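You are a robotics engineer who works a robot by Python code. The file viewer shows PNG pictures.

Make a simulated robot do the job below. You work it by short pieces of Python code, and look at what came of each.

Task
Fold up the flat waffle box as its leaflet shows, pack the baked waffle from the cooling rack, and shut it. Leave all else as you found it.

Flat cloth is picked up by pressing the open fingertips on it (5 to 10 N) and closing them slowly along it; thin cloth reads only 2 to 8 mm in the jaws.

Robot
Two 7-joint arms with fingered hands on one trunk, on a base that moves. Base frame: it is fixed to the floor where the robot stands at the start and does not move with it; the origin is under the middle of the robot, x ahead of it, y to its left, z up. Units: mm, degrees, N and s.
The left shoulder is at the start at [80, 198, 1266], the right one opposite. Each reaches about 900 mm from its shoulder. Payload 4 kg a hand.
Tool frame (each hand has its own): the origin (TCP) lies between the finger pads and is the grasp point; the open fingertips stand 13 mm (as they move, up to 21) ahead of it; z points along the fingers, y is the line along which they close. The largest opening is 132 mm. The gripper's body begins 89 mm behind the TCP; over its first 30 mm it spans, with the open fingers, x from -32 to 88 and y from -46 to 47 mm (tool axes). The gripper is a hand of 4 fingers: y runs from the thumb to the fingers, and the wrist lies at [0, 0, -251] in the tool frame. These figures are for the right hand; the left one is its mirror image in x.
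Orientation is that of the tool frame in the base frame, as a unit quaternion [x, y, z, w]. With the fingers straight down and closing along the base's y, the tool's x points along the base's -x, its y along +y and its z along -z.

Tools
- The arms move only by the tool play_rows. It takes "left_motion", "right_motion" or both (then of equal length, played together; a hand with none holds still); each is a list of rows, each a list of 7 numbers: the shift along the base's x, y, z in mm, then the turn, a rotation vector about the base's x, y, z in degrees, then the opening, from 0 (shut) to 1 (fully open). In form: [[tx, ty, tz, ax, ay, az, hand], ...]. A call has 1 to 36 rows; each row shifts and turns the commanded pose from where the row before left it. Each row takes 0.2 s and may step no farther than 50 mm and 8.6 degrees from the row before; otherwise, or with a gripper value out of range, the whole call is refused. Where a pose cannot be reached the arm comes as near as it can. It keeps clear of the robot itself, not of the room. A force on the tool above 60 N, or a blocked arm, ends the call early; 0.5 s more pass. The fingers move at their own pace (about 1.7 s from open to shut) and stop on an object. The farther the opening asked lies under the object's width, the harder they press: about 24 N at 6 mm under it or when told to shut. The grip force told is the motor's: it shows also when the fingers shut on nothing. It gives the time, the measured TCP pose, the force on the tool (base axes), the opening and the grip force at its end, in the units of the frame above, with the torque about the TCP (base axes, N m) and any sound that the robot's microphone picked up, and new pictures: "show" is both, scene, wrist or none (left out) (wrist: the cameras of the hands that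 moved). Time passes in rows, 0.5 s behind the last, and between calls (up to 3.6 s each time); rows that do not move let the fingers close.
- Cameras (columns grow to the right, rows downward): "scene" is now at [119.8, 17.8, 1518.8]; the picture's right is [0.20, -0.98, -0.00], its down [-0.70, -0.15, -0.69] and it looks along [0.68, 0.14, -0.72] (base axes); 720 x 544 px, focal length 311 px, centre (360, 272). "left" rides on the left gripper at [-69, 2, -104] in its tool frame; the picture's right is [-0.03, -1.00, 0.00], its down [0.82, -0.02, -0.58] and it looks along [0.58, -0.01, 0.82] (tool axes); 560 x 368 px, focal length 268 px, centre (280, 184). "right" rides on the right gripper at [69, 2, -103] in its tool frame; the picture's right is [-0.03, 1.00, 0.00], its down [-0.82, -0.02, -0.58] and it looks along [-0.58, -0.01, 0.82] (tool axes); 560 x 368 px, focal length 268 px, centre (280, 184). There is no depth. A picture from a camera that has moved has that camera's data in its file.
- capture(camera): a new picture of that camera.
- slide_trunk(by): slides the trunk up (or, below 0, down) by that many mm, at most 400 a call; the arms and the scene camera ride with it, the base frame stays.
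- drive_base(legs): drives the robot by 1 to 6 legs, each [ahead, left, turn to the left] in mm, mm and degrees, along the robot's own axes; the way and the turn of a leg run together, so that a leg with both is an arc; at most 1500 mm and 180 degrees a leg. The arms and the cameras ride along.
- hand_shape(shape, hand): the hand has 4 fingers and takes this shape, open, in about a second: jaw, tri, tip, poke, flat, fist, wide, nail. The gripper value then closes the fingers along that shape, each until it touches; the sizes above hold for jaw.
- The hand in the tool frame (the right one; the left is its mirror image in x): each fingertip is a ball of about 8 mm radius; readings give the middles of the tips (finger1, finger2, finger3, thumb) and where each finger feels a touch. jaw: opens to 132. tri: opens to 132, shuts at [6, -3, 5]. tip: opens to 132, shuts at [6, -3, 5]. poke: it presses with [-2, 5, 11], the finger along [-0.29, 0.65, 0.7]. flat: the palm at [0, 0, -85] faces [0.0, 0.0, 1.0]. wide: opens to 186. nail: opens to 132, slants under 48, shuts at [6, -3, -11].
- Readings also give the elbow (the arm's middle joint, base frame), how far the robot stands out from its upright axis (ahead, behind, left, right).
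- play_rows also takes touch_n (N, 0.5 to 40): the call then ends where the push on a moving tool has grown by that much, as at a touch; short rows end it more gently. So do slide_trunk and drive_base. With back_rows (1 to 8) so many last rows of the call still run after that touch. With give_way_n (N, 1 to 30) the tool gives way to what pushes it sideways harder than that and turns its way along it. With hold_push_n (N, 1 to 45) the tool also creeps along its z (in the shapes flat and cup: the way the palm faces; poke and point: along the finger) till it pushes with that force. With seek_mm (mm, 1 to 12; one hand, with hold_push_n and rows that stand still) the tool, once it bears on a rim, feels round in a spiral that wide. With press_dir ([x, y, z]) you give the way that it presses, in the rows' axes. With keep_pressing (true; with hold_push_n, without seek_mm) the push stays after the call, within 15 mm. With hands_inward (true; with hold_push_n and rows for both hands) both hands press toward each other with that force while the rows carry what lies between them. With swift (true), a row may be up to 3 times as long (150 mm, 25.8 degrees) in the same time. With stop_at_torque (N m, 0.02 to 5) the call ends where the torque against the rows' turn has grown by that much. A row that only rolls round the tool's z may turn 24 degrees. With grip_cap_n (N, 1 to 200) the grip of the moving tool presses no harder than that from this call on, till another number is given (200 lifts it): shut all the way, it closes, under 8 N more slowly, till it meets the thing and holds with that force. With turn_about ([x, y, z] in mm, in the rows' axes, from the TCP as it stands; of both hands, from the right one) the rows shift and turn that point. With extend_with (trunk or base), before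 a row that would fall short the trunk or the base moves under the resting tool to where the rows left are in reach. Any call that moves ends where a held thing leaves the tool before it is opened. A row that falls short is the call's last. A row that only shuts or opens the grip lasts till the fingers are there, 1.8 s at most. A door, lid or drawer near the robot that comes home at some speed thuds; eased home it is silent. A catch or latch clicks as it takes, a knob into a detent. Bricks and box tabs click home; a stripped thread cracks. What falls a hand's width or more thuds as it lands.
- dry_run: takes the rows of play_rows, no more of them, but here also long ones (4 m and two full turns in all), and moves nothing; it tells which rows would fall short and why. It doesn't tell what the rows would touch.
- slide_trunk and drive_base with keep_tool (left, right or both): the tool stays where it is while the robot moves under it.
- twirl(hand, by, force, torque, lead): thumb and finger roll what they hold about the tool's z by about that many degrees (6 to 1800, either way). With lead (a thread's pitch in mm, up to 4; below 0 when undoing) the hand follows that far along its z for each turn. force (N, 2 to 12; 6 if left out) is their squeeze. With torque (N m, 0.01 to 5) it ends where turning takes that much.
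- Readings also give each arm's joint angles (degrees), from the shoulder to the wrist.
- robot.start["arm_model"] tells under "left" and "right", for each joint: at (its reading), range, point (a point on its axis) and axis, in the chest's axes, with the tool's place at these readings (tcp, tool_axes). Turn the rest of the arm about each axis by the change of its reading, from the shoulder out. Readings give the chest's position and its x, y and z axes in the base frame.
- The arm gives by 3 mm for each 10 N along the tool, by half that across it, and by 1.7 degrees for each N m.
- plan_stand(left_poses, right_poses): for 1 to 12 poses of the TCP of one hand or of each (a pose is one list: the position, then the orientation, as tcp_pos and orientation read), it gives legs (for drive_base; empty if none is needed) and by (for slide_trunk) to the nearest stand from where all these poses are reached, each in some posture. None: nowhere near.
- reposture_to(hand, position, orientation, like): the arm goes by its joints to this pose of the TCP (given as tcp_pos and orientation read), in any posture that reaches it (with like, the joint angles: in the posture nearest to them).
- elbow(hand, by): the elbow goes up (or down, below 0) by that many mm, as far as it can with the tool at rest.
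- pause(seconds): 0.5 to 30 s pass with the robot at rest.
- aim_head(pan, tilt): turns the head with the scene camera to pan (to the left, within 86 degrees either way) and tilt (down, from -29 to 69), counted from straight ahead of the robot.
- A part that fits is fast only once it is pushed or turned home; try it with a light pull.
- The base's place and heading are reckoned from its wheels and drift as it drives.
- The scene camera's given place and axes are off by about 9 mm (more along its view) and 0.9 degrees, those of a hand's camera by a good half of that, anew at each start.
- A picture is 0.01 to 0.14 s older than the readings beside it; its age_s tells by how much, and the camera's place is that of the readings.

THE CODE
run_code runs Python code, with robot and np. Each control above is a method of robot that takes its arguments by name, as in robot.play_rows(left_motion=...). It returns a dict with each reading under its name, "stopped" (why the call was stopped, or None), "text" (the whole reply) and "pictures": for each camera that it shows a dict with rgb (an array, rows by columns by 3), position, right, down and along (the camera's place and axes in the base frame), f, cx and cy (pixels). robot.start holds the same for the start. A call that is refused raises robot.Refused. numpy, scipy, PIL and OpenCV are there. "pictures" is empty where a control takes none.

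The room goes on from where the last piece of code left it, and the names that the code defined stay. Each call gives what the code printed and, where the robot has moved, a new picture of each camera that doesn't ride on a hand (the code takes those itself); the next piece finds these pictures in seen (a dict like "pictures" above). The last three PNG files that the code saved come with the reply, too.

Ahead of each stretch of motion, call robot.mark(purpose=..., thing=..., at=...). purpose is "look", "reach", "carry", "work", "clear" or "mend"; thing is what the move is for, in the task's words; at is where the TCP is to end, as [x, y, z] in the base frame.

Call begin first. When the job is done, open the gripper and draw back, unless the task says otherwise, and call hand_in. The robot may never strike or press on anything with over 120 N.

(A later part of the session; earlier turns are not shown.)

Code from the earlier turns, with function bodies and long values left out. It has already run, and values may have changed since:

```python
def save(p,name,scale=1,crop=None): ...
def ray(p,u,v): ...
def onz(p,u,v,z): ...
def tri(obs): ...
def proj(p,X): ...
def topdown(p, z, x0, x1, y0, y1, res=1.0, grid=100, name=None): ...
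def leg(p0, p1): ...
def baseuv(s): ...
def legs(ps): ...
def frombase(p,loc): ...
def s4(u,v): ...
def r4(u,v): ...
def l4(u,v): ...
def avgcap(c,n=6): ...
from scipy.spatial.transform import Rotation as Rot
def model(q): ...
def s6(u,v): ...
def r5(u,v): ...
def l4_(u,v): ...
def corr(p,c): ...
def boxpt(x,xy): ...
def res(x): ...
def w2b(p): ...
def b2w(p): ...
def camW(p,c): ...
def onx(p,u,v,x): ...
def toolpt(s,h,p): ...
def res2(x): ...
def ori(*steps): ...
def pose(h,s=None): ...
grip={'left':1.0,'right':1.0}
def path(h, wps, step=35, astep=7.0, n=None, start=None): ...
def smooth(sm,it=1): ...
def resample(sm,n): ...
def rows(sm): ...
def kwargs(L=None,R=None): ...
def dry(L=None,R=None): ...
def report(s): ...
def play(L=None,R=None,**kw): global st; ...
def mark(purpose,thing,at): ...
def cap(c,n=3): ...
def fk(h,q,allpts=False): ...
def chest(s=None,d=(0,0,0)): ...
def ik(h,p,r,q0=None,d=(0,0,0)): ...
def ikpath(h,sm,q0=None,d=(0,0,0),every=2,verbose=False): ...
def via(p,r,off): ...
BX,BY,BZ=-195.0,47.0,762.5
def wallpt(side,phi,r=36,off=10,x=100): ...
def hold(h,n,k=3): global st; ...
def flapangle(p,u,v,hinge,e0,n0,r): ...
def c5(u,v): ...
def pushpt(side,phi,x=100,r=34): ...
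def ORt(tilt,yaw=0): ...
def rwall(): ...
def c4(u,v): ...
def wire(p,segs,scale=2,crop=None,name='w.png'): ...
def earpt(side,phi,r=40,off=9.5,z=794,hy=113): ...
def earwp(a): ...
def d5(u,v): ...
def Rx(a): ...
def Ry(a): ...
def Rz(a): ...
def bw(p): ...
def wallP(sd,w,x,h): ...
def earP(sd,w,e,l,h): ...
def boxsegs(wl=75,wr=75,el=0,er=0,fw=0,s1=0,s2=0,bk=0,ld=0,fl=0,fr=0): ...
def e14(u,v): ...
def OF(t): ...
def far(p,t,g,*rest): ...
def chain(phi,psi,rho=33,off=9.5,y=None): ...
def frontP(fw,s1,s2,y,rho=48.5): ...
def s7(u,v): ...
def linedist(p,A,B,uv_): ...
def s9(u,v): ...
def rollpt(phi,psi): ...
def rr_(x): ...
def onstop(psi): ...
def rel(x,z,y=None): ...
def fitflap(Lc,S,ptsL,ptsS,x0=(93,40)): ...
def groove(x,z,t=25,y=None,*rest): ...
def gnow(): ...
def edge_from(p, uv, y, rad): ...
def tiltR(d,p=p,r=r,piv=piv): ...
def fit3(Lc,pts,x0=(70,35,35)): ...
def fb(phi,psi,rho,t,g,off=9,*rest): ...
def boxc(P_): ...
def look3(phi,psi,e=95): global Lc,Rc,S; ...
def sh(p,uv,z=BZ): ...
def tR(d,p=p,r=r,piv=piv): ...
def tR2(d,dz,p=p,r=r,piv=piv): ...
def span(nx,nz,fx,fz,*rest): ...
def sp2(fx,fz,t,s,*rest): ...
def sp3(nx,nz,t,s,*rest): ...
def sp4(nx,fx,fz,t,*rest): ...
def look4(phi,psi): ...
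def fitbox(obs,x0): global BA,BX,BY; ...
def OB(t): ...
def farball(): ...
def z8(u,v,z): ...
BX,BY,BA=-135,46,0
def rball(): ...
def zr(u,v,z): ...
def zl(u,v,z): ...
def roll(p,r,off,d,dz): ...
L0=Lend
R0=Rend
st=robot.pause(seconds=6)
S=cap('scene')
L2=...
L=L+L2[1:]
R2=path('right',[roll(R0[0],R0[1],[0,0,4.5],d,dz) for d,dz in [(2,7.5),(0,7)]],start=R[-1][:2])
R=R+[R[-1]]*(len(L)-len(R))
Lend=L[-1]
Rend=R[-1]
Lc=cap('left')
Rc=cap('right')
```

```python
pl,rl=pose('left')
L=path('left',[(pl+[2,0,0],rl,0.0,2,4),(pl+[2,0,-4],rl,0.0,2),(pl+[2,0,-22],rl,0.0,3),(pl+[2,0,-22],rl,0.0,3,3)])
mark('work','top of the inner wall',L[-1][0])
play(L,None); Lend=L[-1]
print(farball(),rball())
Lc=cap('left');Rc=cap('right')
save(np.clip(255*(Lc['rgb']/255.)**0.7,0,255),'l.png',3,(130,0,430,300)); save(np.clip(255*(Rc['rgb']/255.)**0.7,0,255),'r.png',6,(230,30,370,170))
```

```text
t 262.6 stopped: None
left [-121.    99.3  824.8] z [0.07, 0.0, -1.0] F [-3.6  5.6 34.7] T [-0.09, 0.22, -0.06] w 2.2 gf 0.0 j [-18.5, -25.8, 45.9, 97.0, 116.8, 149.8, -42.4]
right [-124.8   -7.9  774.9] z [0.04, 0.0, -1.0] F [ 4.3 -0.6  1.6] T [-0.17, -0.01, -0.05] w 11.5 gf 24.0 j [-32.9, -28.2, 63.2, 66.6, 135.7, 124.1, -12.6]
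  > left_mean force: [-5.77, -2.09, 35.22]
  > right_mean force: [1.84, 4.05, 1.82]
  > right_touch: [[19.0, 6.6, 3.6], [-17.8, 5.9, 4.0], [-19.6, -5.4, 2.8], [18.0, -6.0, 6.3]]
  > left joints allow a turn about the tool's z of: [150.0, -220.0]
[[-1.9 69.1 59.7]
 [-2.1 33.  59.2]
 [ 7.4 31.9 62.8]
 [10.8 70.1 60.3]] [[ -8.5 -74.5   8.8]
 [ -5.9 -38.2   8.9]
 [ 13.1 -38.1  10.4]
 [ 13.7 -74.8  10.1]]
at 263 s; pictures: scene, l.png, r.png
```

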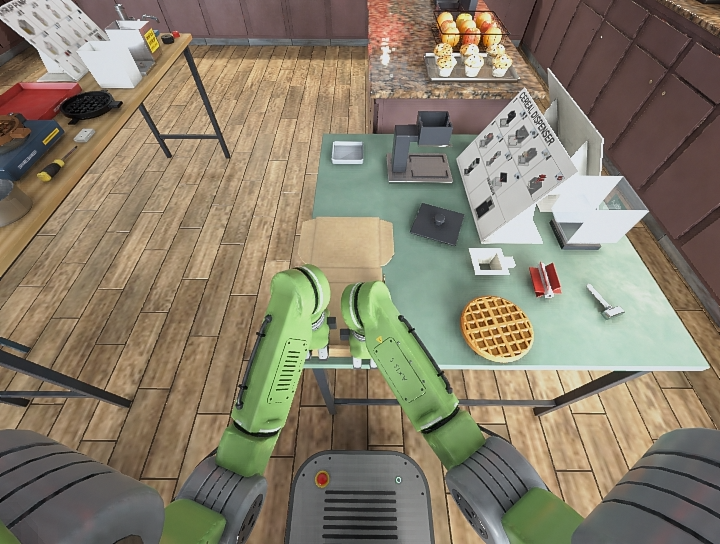

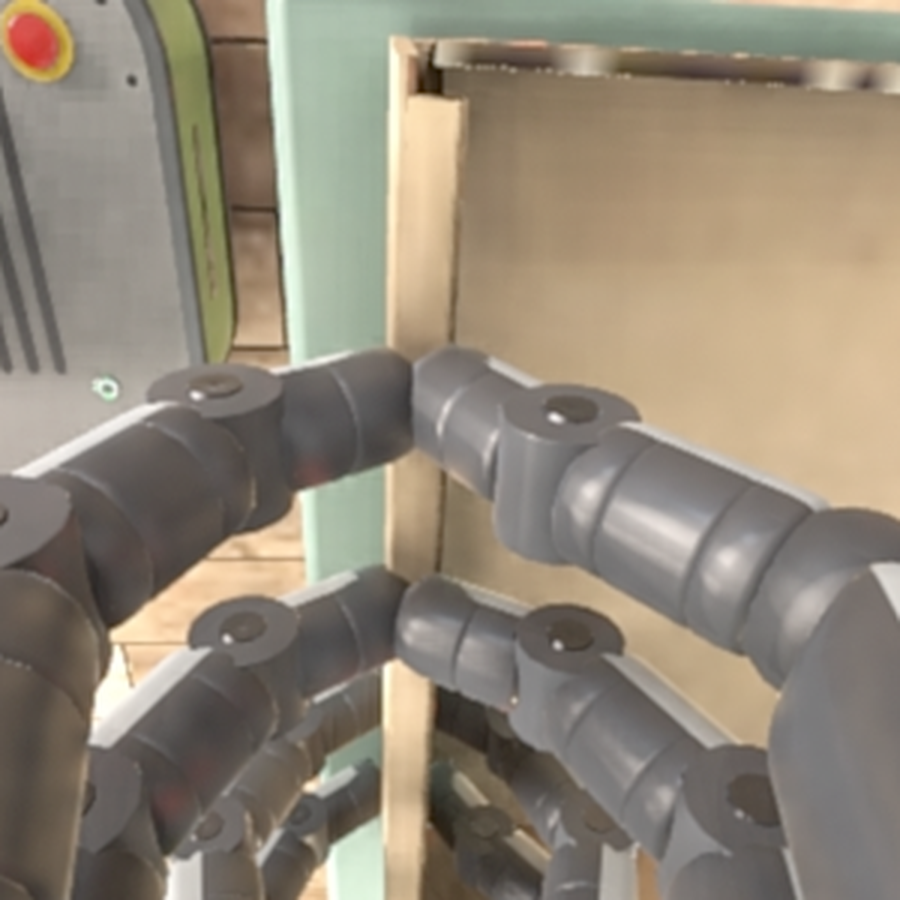

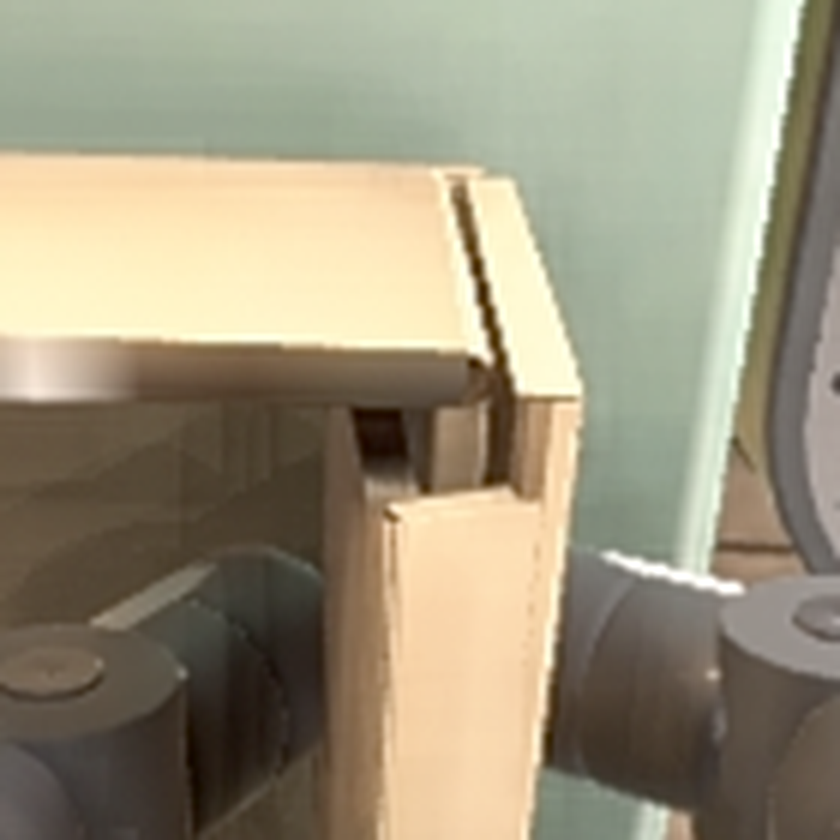

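```python
pl,rl=pose('left')
L=path('left',[(pl+[0,0,3],rl,0.0,9),(bw([6,52,66]),OB(2),0.28,6,2),(bw([6,52,45]),OB(2),0.3,12),(bw([6,52,20]),OB(2),0.28,13),(bw([6,52,14.5]),OB(2),0.2,6),(bw([6,52,14]),OB(2),0.0),(bw([6,52,14]),OB(2),0.0,6,9)],start=Lend[:2])
mark('work','inner wall of the waffle box',L[-1][0])
play(L,None); Lend=L[-1]
print(farball(),rball())
Lc=cap('left');Rc=cap('right')
save(np.clip(255*(Lc['rgb']/255.)**0.7,0,255),'l.png',6,(230,10,370,150)); save(np.clip(255*(Rc['rgb']/255.)**0.7,0,255),'r.png',6,(230,30,370,170))
```

```text
t 267.9 stopped: None
left [-124.4  101.3  775.3] z [0.03, 0.0, -1.0] F [0.2 0.4 0.3] T [0.02, 0.03, -0.07] w 7.5 gf 24.0 j [-17.9, -23.4, 38.3, 95.0, 126.2, 138.7, -33.4]
right [-124.7   -7.7  774.8] z [0.03, 0.0, -1.0] F [-0.  -1.5  4.9] T [-0.22, -0.01, -0.09] w 10.5 gf 24.1 j [-33.0, -27.9, 62.2, 67.7, 135.3, 124.9, -13.0]
  > left_mean force: [-0.08, -0.55, 0.46]
  > left_touch: [[-17.8, 4.5, 5.0], [19.2, 4.5, 4.4], [18.4, -4.2, 3.4], [-18.7, -5.8, 4.7]]
  > right_mean force: [0.19, -0.44, 3.5]
  > right_touch: [[18.5, 6.3, 4.4], [-18.4, 4.7, 3.6], [-19.4, -4.4, 3.9], [18.3, -4.8, 6.1]]
  > left joints allow a turn about the tool's z of: [150.0, -210.0]
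[[-2.4 70.8  8.3]
 [-4.3 34.2  9.2]
 [15.2 35.2  9.2]
 [15.8 71.  10.2]] [[ -8.  -74.5   9.7]
 [ -5.7 -38.1   8.8]
 [ 12.2 -38.2  11.1]
 [ 11.4 -73.9  10.4]]
at 268 s; pictures: scene, l.png, r.png
```

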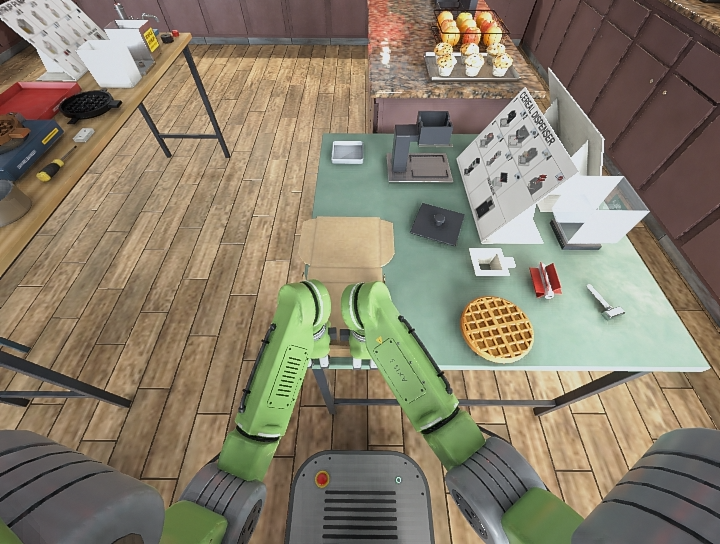

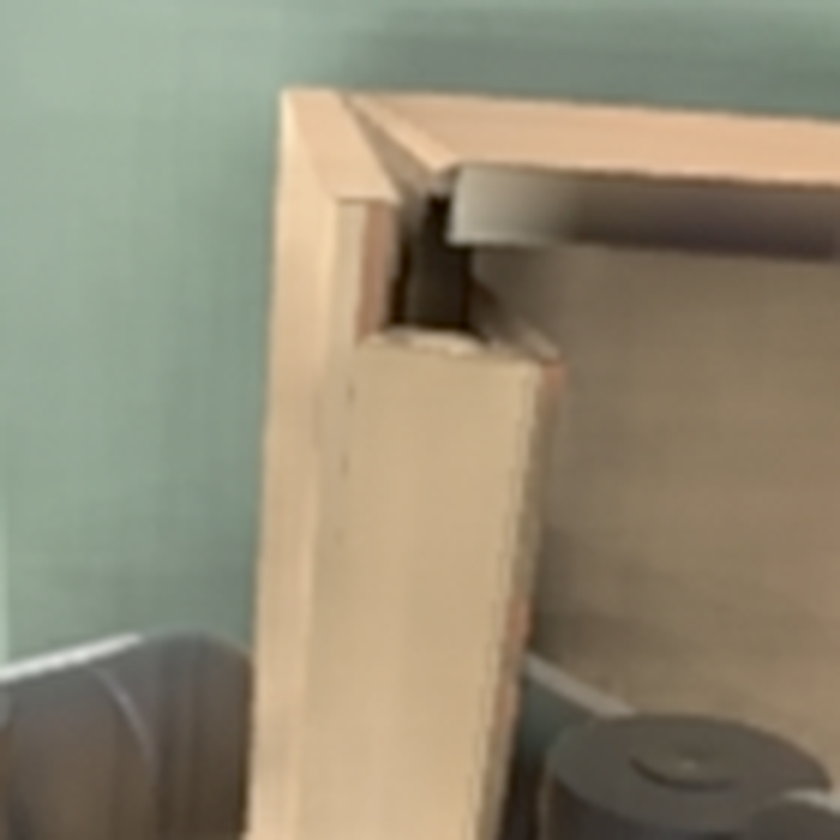

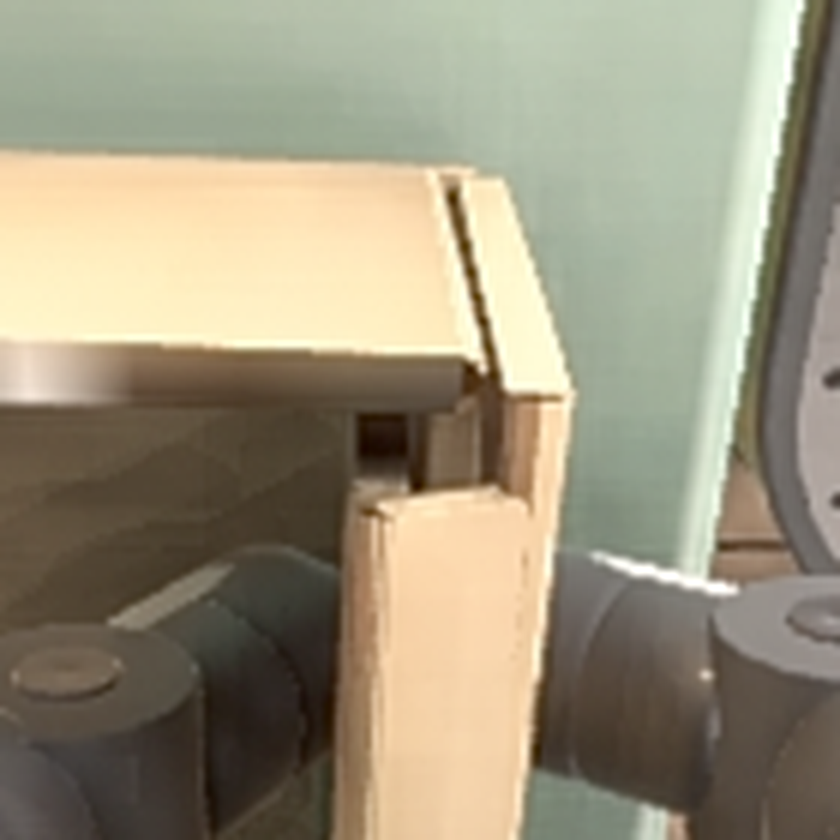

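```python
L0=pose('left'); R0=pose('right')
seq=[(3,1.5),(6,2),(9,2.5),(9,2.5),(9,2.5),(9,2.5),(6,2),(3,1.5),(0,1),(-3,0.5),(-6,0.5),(-6,0.5),(-6,0.5)]
L=path('left',[roll(L0[0],L0[1],[0,0,4.5],d,dz) for d,dz in seq])
R=path('right',[roll(R0[0],R0[1],[0,0,4.5],d,dz+1.5) for d,dz in seq])
dry(L,R)
mark('work','tabs of the waffle box',L[-1][0])
play(L,R); Lend=L[-1]; Rend=R[-1]
print(farball(),rball())
Lc=cap('left');Rc=cap('right')
save(np.clip(255*(Lc['rgb']/255.)**0.7,0,255),'l.png',6,(230,10,370,150)); save(np.clip(255*(Rc['rgb']/255.)**0.7,0,255),'r.png',6,(230,30,370,170))
```

```text
every row is in reach
left fingertips at the last pose, as now bent (base frame): [[518.0, -96.0, 773.0], [552.0, -107.0, 774.0], [557.0, -88.0, 773.0], [522.0, -79.0, 772.0]]
right fingertips at the last pose, as now bent (base frame): [[656.0, -137.0, 772.0], [622.0, -127.0, 773.0], [626.0, -108.0, 772.0], [661.0, -118.0, 772.0]]
t 270.6 stopped: None
left [-121.9  100.   777.5] z [-0.06, -0.0, -1.0] F [-0.1 -1.3  0.7] T [0.19, -0.24, -0.08] w 8.0 gf 23.7 j [-16.4, -21.2, 42.1, 87.8, 122.1, 146.7, -40.2]
right [-124.    -8.   776.5] z [-0.07, -0.01, -1.0] F [ 0.6  1.7 -0.9] T [-0.3, -0.24, 0.06] w 10.7 gf 23.9 j [-31.1, -23.5, 63.4, 60.9, 133.8, 131.3, -18.3]
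  > left_mean force: [0.79, -0.56, 0.71]
  > left_touch: [[-18.4, 5.1, 4.9], [19.2, 5.3, 3.7], [18.2, -3.5, 3.6], [-19.6, -6.9, 7.1]]
  > right_mean force: [-0.14, 0.52, 0.48]
  > right_touch: [[19.0, 5.6, 4.2], [-17.9, 4.7, 4.1], [-19.3, -4.5, 3.5], [18.5, -5.8, 6.6]]
  > left joints allow a turn about the tool's z of: [150.0, -220.0]
  > right joints allow a turn about the tool's z of: [210.0, -160.0]
[[-1.1 70.4 11.8]
 [-2.5 33.5 13. ]
 [16.1 33.8 11. ]
 [16.6 69.3 11.8]] [[ -7.6 -74.8  12.7]
 [ -5.4 -38.4  11.4]
 [ 12.7 -38.5  11.9]
 [ 11.8 -74.2  11.5]]
at 271 s; pictures: scene, l.png, r.png
```

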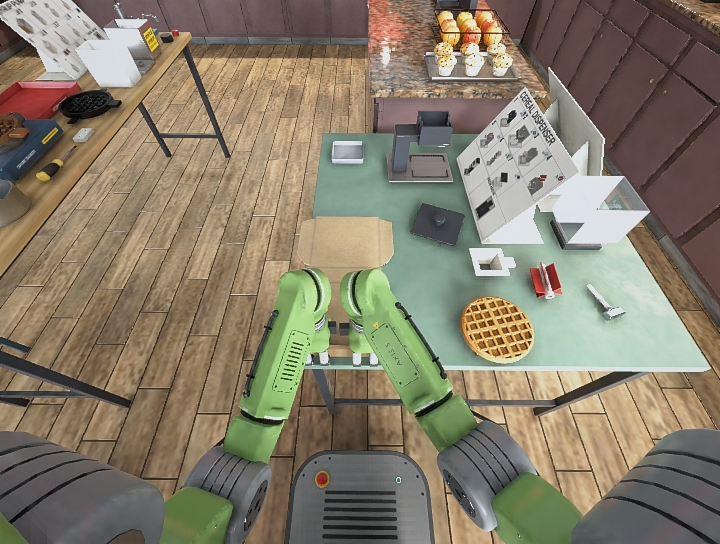

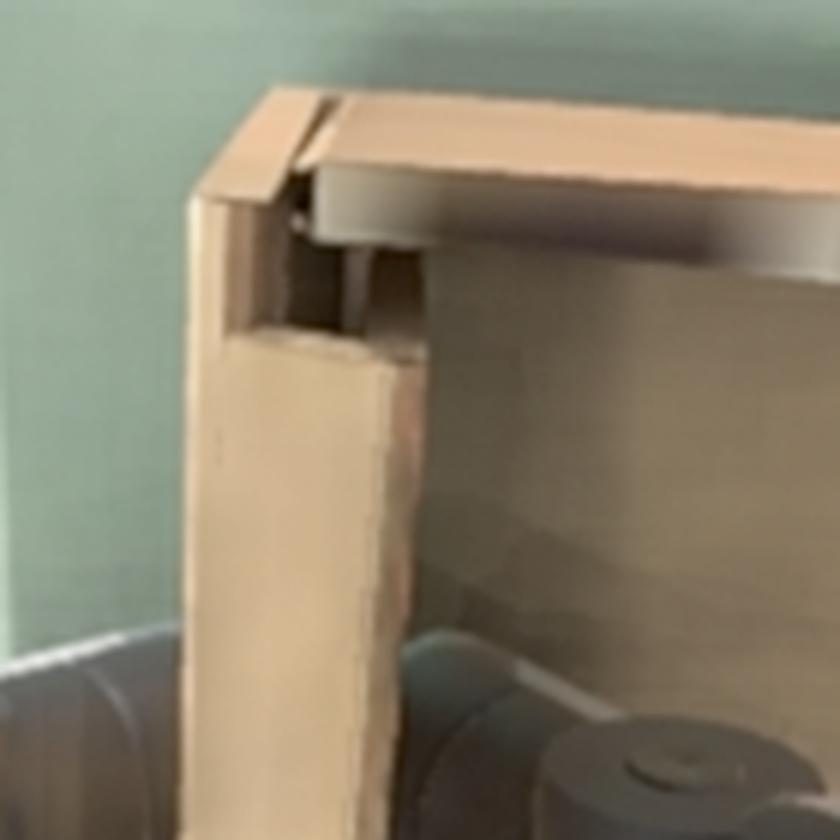

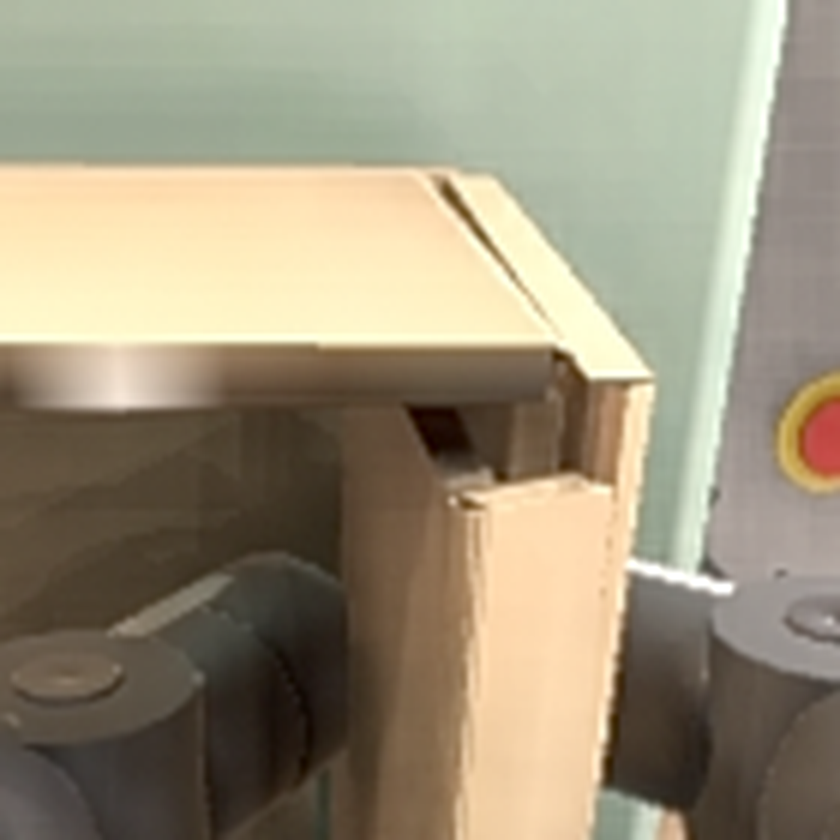

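```python
Rc=cap('right',8);Lc=cap('left',8)
save(np.clip(255*(Rc['rgb']/255.)**0.55,0,255),'r.png',7,(240,120,340,260)); save(np.clip(255*(Lc['rgb']/255.)**0.55,0,255),'l.png',7,(245,110,345,260))
print(boxc(Rc['position']),[sh(Rc,uv,BZ).tolist() for uv in [(283,165),(285.5,165),(287.5,110),(313,59)]])
```

```text
[  16.3 -125.1  120.5] [[8.8, -52.7, 1.0], [7.4, -52.6, 1.0], [6.2, -82.0, 1.0], [-4.5, -103.2, 1.0]]
at 271 s; pictures: r.png, l.png
```

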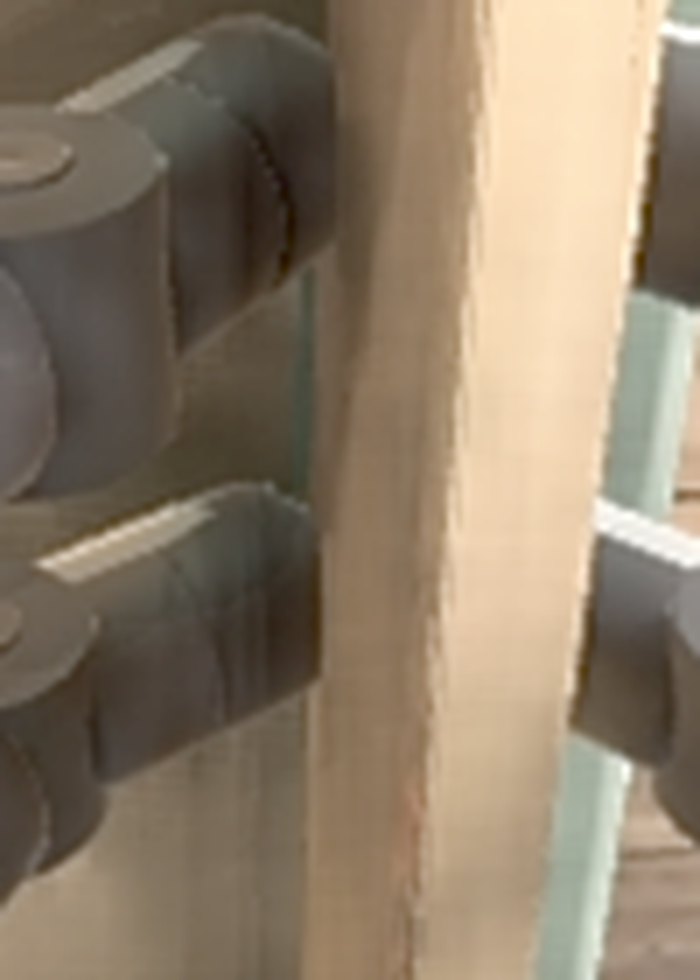

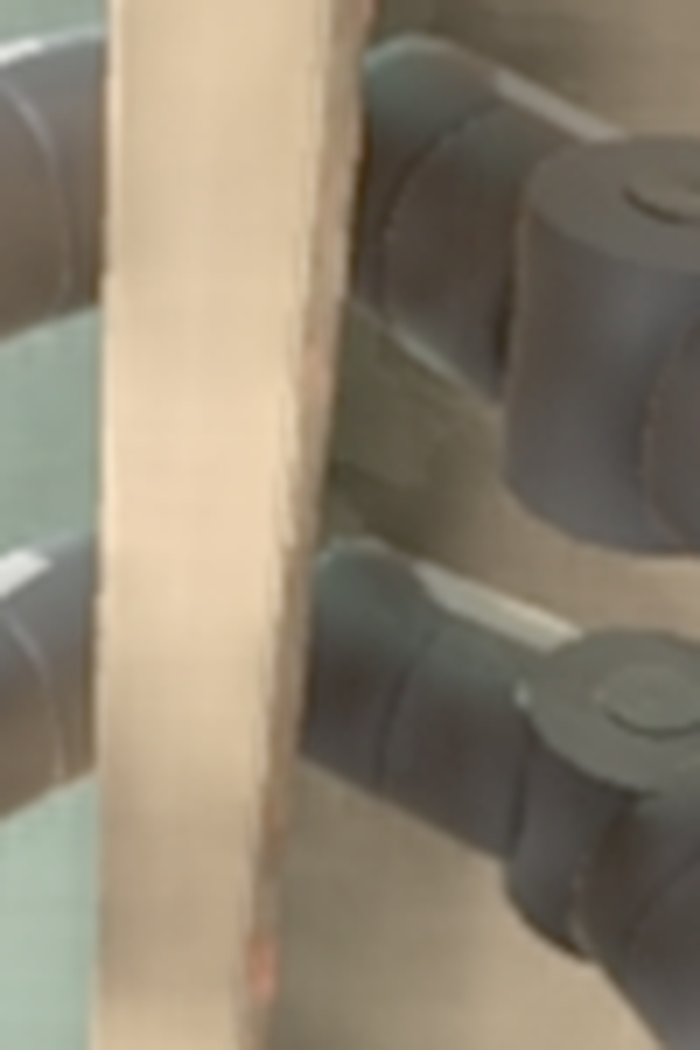

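```python
pl,rl=pose('left'); pr,rr=pose('right')
L=path('left',[(pl+[0,0,1],rl,0.25,10,2),(bw([7,50,40]),OB(-1),0.25,14),(bw([7,48,68]),OB(0),0.2,14),(bw([7.5,48,71]),OB(0),0.0,8),(bw([7.5,48,71]),OB(0),0.0,8,6),(bw([7.5,48,64]),OB(0),0.0,3.5),(bw([7.5,48,46]),OB(0),0.0,3),(bw([7.5,48,46]),OB(0),0.0,3,2)])
R=path('right',[roll(pr,rr,[0,0,4.5],d,dz) for d,dz in [(2,-0.5),(4,-1.5)]])
R=R+[R[-1]]*(len(L)-len(R))
mark('work','top of the inner wall',L[-1][0])
play(L,R); Lend=L[-1]; Rend=R[-1]
print(farball(),rball())
Lc=cap('left');Rc=cap('right')
save(np.clip(255*(Lc['rgb']/255.)**0.7,0,255),'l.png',3,(130,0,430,300)); save(np.clip(255*(Rc['rgb']/255.)**0.7,0,255),'r.png',6,(230,30,370,200))
```

```text
t 275.9 stopped: None
left [-121.9   96.8  825.8] z [0.01, -0.01, -1.0] F [-4.9  7.2 45.6] T [-0.1, 0.14, -0.04] w 0.2 gf 14.9 j [-17.4, -25.7, 49.9, 91.6, 115.4, 154.0, -45.5]
right [-124.8   -7.1  775.9] z [0.01, 0.0, -1.0] F [5.2 0.2 0.2] T [-0.18, -0.04, -0.03] w 10.8 gf 23.8 j [-32.2, -27.0, 63.8, 64.2, 135.7, 125.5, -13.9]
  > left_mean force: [-7.94, -2.46, 45.69]
  > left_touch: [-, -, [15.8, -1.0, 9.1], -]
  > right_mean force: [1.54, 5.11, 0.33]
  > right_touch: [[19.5, 5.8, 3.9], [-18.6, 4.2, 4.5], [-18.4, -5.2, 2.8], [18.5, -4.5, 5.5]]
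  > left joints allow a turn about the tool's z of: [150.0, -220.0]
  > right joints allow a turn about the tool's z of: [200.0, -160.0]
[[ 1.6 66.7 59.5]
 [ 0.7 30.2 59. ]
 [11.1 30.3 61.5]
 [13.  66.1 60. ]] [[ -6.7 -73.5  10.3]
 [ -5.7 -37.8  11.3]
 [ 13.2 -37.1  10.9]
 [ 11.9 -74.5  11.4]]
at 276 s; pictures: scene, l.png, r.png
```

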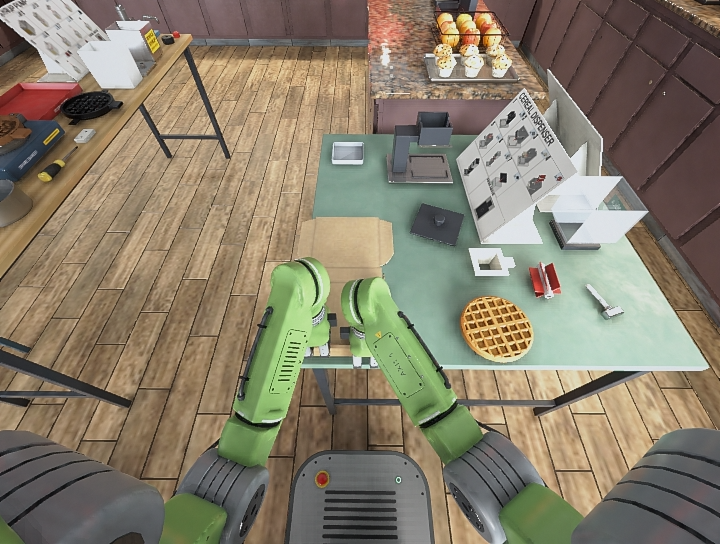

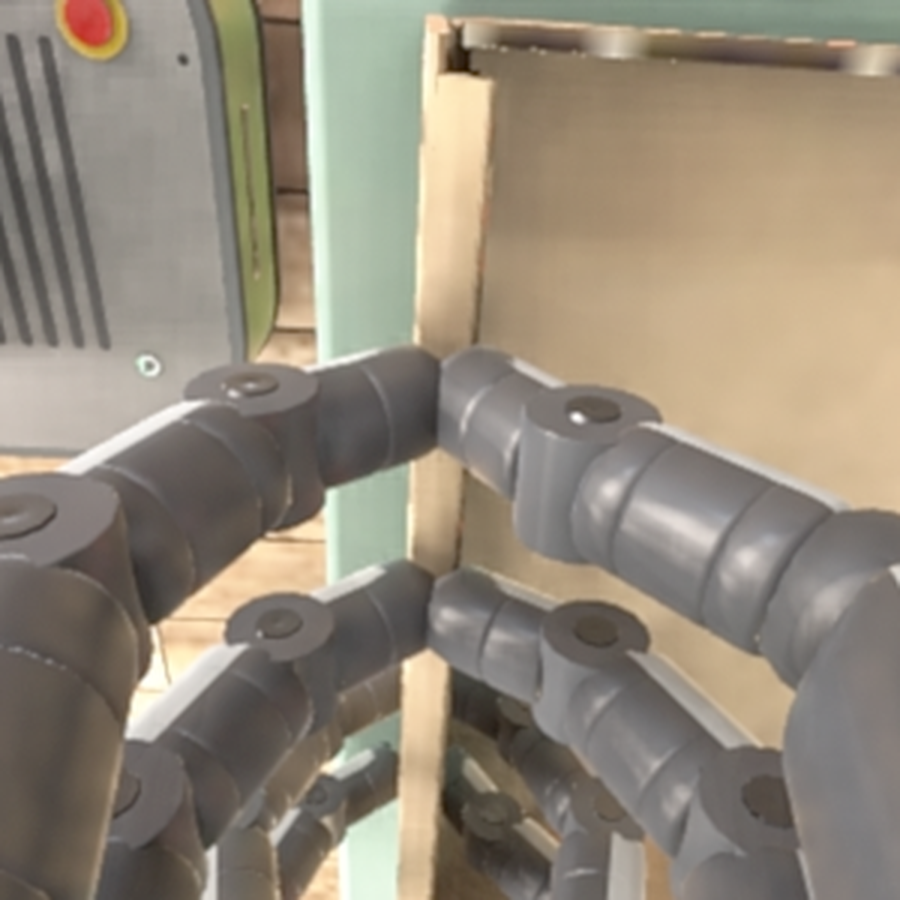

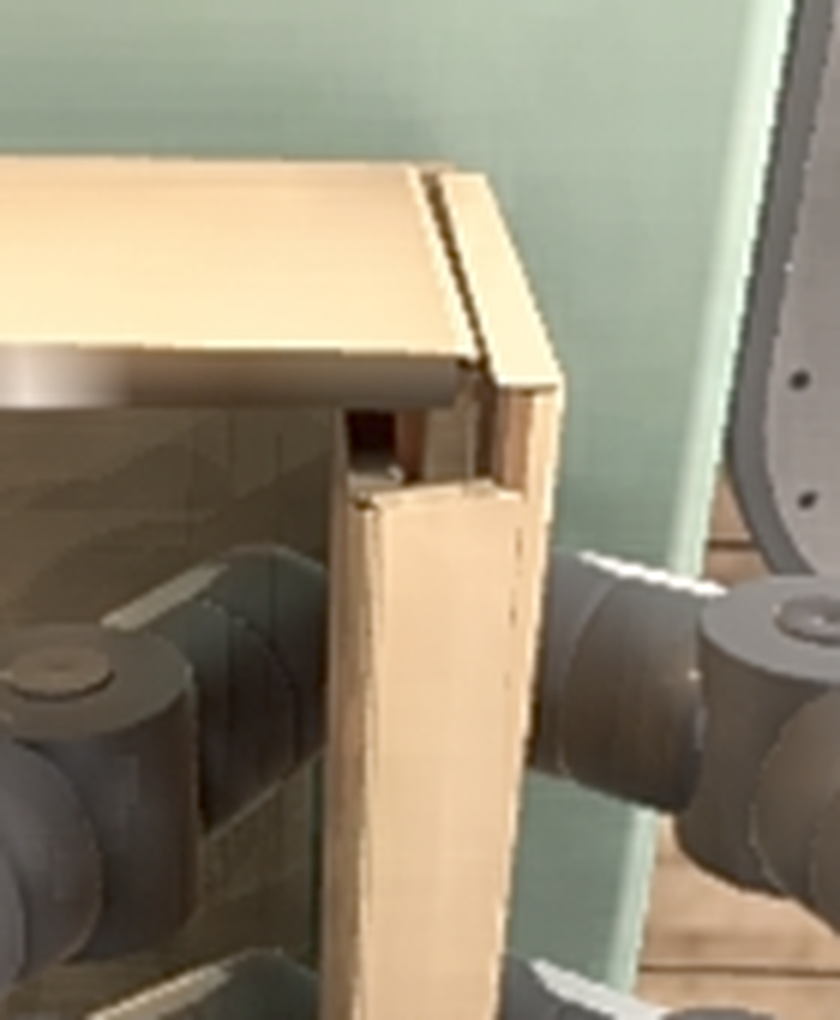

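```python
import inspect
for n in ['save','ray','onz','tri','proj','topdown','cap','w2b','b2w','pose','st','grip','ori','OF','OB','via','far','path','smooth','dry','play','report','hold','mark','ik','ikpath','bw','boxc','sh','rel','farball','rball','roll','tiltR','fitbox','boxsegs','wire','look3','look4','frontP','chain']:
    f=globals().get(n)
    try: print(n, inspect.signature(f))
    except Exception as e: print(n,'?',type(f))
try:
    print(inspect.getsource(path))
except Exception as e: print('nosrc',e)
print(Lend,Rend)
look4()
```

```text
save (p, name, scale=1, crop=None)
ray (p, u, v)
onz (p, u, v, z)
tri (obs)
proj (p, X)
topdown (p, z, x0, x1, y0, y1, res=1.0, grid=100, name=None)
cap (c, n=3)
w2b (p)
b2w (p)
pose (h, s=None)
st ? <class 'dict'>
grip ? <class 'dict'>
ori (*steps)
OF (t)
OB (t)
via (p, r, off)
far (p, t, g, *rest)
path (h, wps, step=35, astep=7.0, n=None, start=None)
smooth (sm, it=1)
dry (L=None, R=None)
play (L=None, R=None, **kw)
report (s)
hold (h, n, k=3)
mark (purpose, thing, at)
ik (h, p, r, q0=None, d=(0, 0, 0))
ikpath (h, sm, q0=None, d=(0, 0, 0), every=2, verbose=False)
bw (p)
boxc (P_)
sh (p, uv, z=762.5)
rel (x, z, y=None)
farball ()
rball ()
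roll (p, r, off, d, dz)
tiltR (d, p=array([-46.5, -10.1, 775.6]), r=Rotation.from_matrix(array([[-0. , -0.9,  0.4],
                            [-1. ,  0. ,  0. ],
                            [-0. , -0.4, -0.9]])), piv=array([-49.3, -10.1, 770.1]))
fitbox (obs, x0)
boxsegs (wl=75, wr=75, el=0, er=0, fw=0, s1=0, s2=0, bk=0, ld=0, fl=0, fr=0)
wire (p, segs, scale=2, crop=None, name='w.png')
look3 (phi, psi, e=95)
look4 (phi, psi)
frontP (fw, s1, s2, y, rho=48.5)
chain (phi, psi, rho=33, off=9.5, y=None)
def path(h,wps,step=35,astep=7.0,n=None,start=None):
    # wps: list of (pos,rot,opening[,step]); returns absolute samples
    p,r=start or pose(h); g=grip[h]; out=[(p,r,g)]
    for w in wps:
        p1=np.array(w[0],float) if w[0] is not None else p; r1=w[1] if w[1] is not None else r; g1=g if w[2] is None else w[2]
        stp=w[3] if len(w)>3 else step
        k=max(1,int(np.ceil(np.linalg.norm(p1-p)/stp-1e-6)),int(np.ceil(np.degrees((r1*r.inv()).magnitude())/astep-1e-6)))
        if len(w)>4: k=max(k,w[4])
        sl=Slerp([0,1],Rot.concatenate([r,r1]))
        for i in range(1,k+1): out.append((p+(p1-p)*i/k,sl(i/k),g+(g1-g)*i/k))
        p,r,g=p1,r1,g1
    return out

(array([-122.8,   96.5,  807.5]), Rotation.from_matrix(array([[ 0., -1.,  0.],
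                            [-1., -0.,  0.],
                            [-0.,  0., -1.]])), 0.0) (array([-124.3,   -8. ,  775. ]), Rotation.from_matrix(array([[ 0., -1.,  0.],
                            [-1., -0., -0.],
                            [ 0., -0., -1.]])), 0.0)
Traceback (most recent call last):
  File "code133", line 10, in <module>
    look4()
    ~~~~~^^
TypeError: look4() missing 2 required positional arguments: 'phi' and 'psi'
at 276 s; pictures: none, as the robot has not moved
```

```python
Lc=cap('left');S=cap('scene');Rc=cap('right')
def gam(p,g=0.7): return np.clip(255*(p['rgb'].astype(float)/255)**g,0,255)
save(gam(Lc),'l.png',2);save(gam(Rc),'r.png',2);save(S,'s.png',2)
print(farball(),rball())
```

```text
[[ 1.6 66.7 59.5]
 [ 0.7 30.2 59. ]
 [11.1 30.3 61.5]
 [13.  66.1 60. ]] [[ -6.7 -73.5  10.3]
 [ -5.7 -37.8  11.3]
 [ 13.2 -37.1  10.9]
 [ 11.9 -74.5  11.4]]
at 276 s; pictures: l.png, r.png, s.png
```

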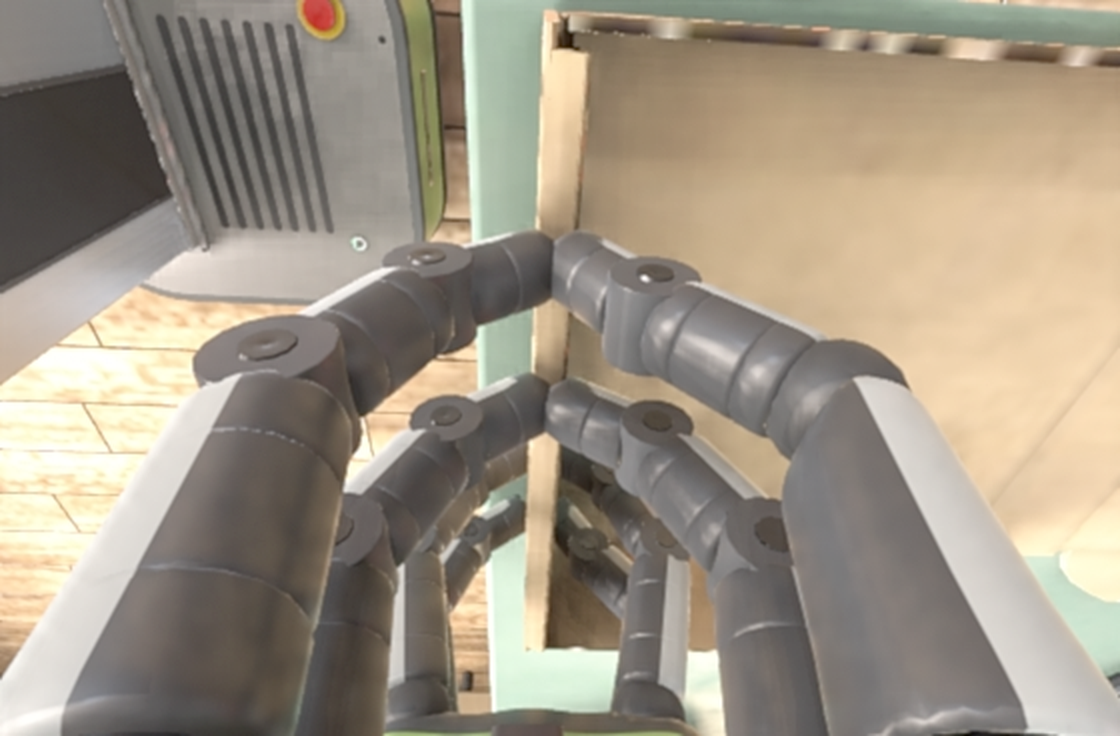

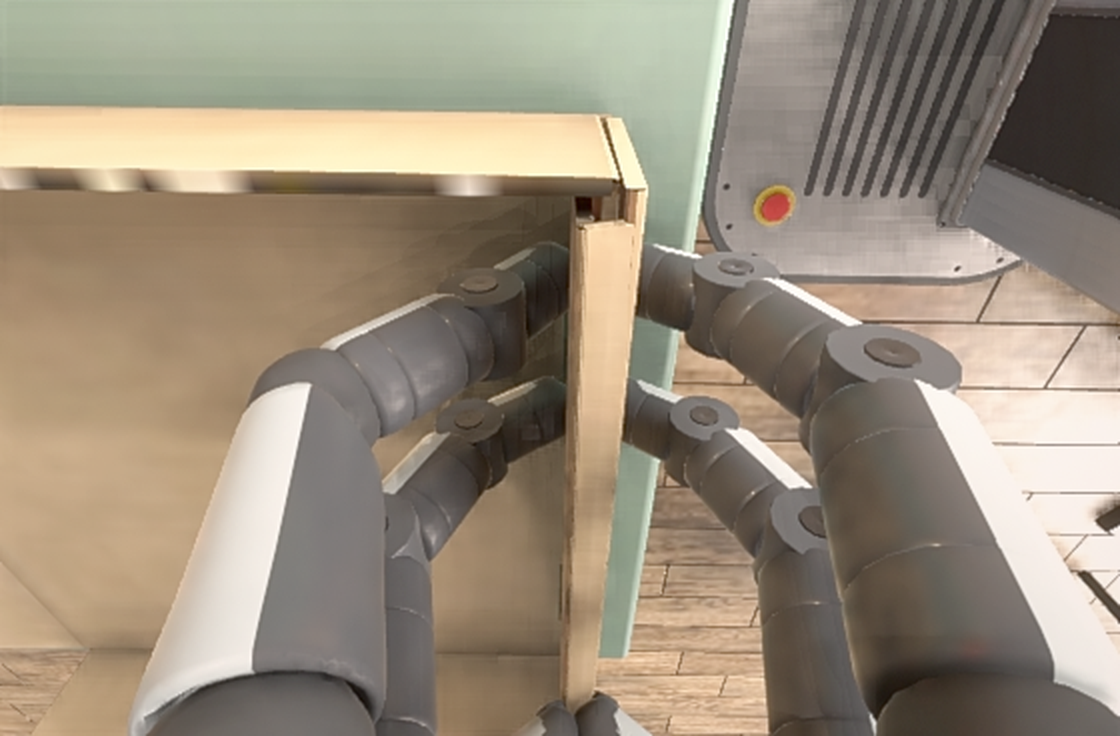

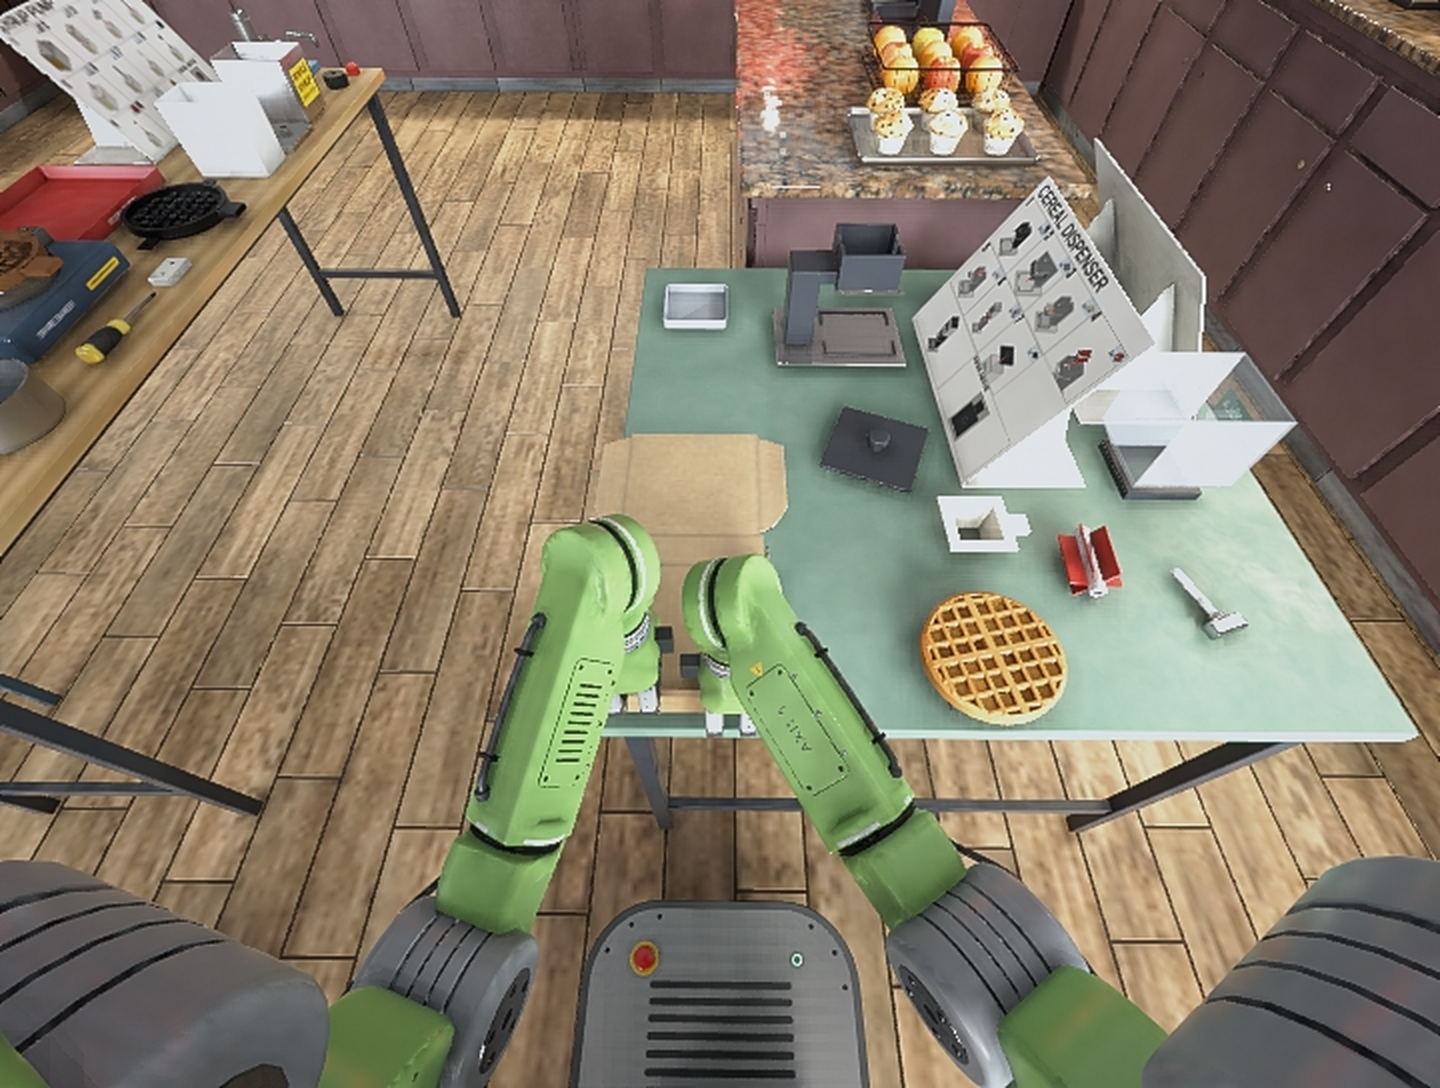

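```python
print(st['text'])
mark('work','inner wall: tabs into slots',pose('right')[0])
st=robot.play_rows(right_motion=[[0,0,0,0,0,0,0.0]]*6,grip_cap_n=9); report(st)
print(farball(),rball())
Lc=cap('left');Rc=cap('right')
save(gam(Lc),'l.png',6,(230,0,350,130));save(gam(Rc),'r.png',5,(240,40,380,370))
```

```text
time: 275.9
left_tcp_pos: [541.1, -92.0, 825.8]
left_orientation: [0.993, -0.122, 0.008, -0.006]
left_force: [-8.2, -2.8, 45.6]
left_mean force: [-7.94, -2.46, 45.69]
left_torque: [-0.16, -0.06, -0.04]
left_grip_width: 0.2
left_grasp_force: 14.9
left_shape: jaw
left_fingertips: [[-18.5, 6.9, 4.4], [18.0, 7.8, 5.5], [17.9, -2.6, 3.1], [-17.9, -4.5, 4.1]]
left_touch: [-, -, [15.8, -1.0, 9.1], -]
left_joint angles: [-17.4, -25.7, 49.9, 91.6, 115.4, 154.0, -45.5]
left_elbow: [378.5, -336.5, 976.4]
right_tcp_pos: [640.6, -122.2, 775.9]
right_orientation: [0.992, -0.122, 0.0, -0.005]
right_force: [1.2, 5.1, 0.2]
right_mean force: [1.54, 5.11, 0.33]
right_torque: [-0.01, -0.18, -0.03]
right_grip_width: 10.8
right_grasp_force: 23.8
right_shape: jaw
right_fingertips: [[17.9, 10.2, 4.0], [-17.8, 9.1, 3.0], [-18.5, -9.8, 3.6], [18.9, -8.4, 3.1]]
right_touch: [[19.5, 5.8, 3.9], [-18.6, 4.2, 4.5], [-18.4, -5.2, 2.8], [18.5, -4.5, 5.5]]
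right_joint angles: [-32.2, -27.0, 63.8, 64.2, 135.7, 125.5, -13.9]
right_elbow: [726.4, -414.4, 1003.1]
left joints allow a turn about the tool's z of: [150.0, -220.0]
right joints allow a turn about the tool's z of: [200.0, -160.0]
trunk travel left (down, up): [-671.0, 169.0]
robot x, y, heading: [527.3, -493.2, 74.0]
stands out: [443.0, 275.0, 287.0, 317.0]
chest position: [528.9, -493.2, 1265.2]
chest axes: [[0.2762, 0.9611, 0.0022], [-0.9611, 0.2762, -0.0004], [-0.001, -0.002, 1.0]]
head pan, tilt: [0.0, 55.0]
t 277.3 stopped: None
left [-121.9   96.8  825.7] z [0.01, -0.02, -1.0] F [-3.5  7.6 44.2] T [-0.12, 0.2, -0.06] w 0.2 gf 23.8 j [-17.3, -25.6, 49.8, 91.6, 115.6, 153.9, -45.7]
right [-125.1   -8.3  774.3] z [0.01, 0.0, -1.0] F [ 1.7 -1.2  1.4] T [-0.15, -0.07, -0.05] w 10.9 gf 8.7 j [-32.2, -27.2, 63.9, 64.5, 135.7, 125.6, -13.8]
  > left_mean force: [-7.84, -1.34, 44.57]
  > left_touch: [-, [19.6, 5.4, 10.6], [14.8, -0.1, 8.3], -]
  > right_mean force: [1.44, 3.12, 0.49]
  > right_touch: [[19.5, 5.1, 3.6], [-17.3, 4.2, 3.8], [-17.5, -6.2, 5.2], [18.1, -7.3, 7.8]]
  > right joints allow a turn about the tool's z of: [200.0, -160.0]
[[ 1.7 66.7 59.4]
 [ 0.6 30.2 58.9]
 [11.  30.3 61.4]
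 [11.5 65.6 60.7]] [[ -7.1 -74.6   8.6]
 [ -6.2 -38.4   8.2]
 [ 14.5 -38.6   8.9]
 [ 13.  -74.8   8.9]]
at 277 s; pictures: scene, l.png, r.png
```

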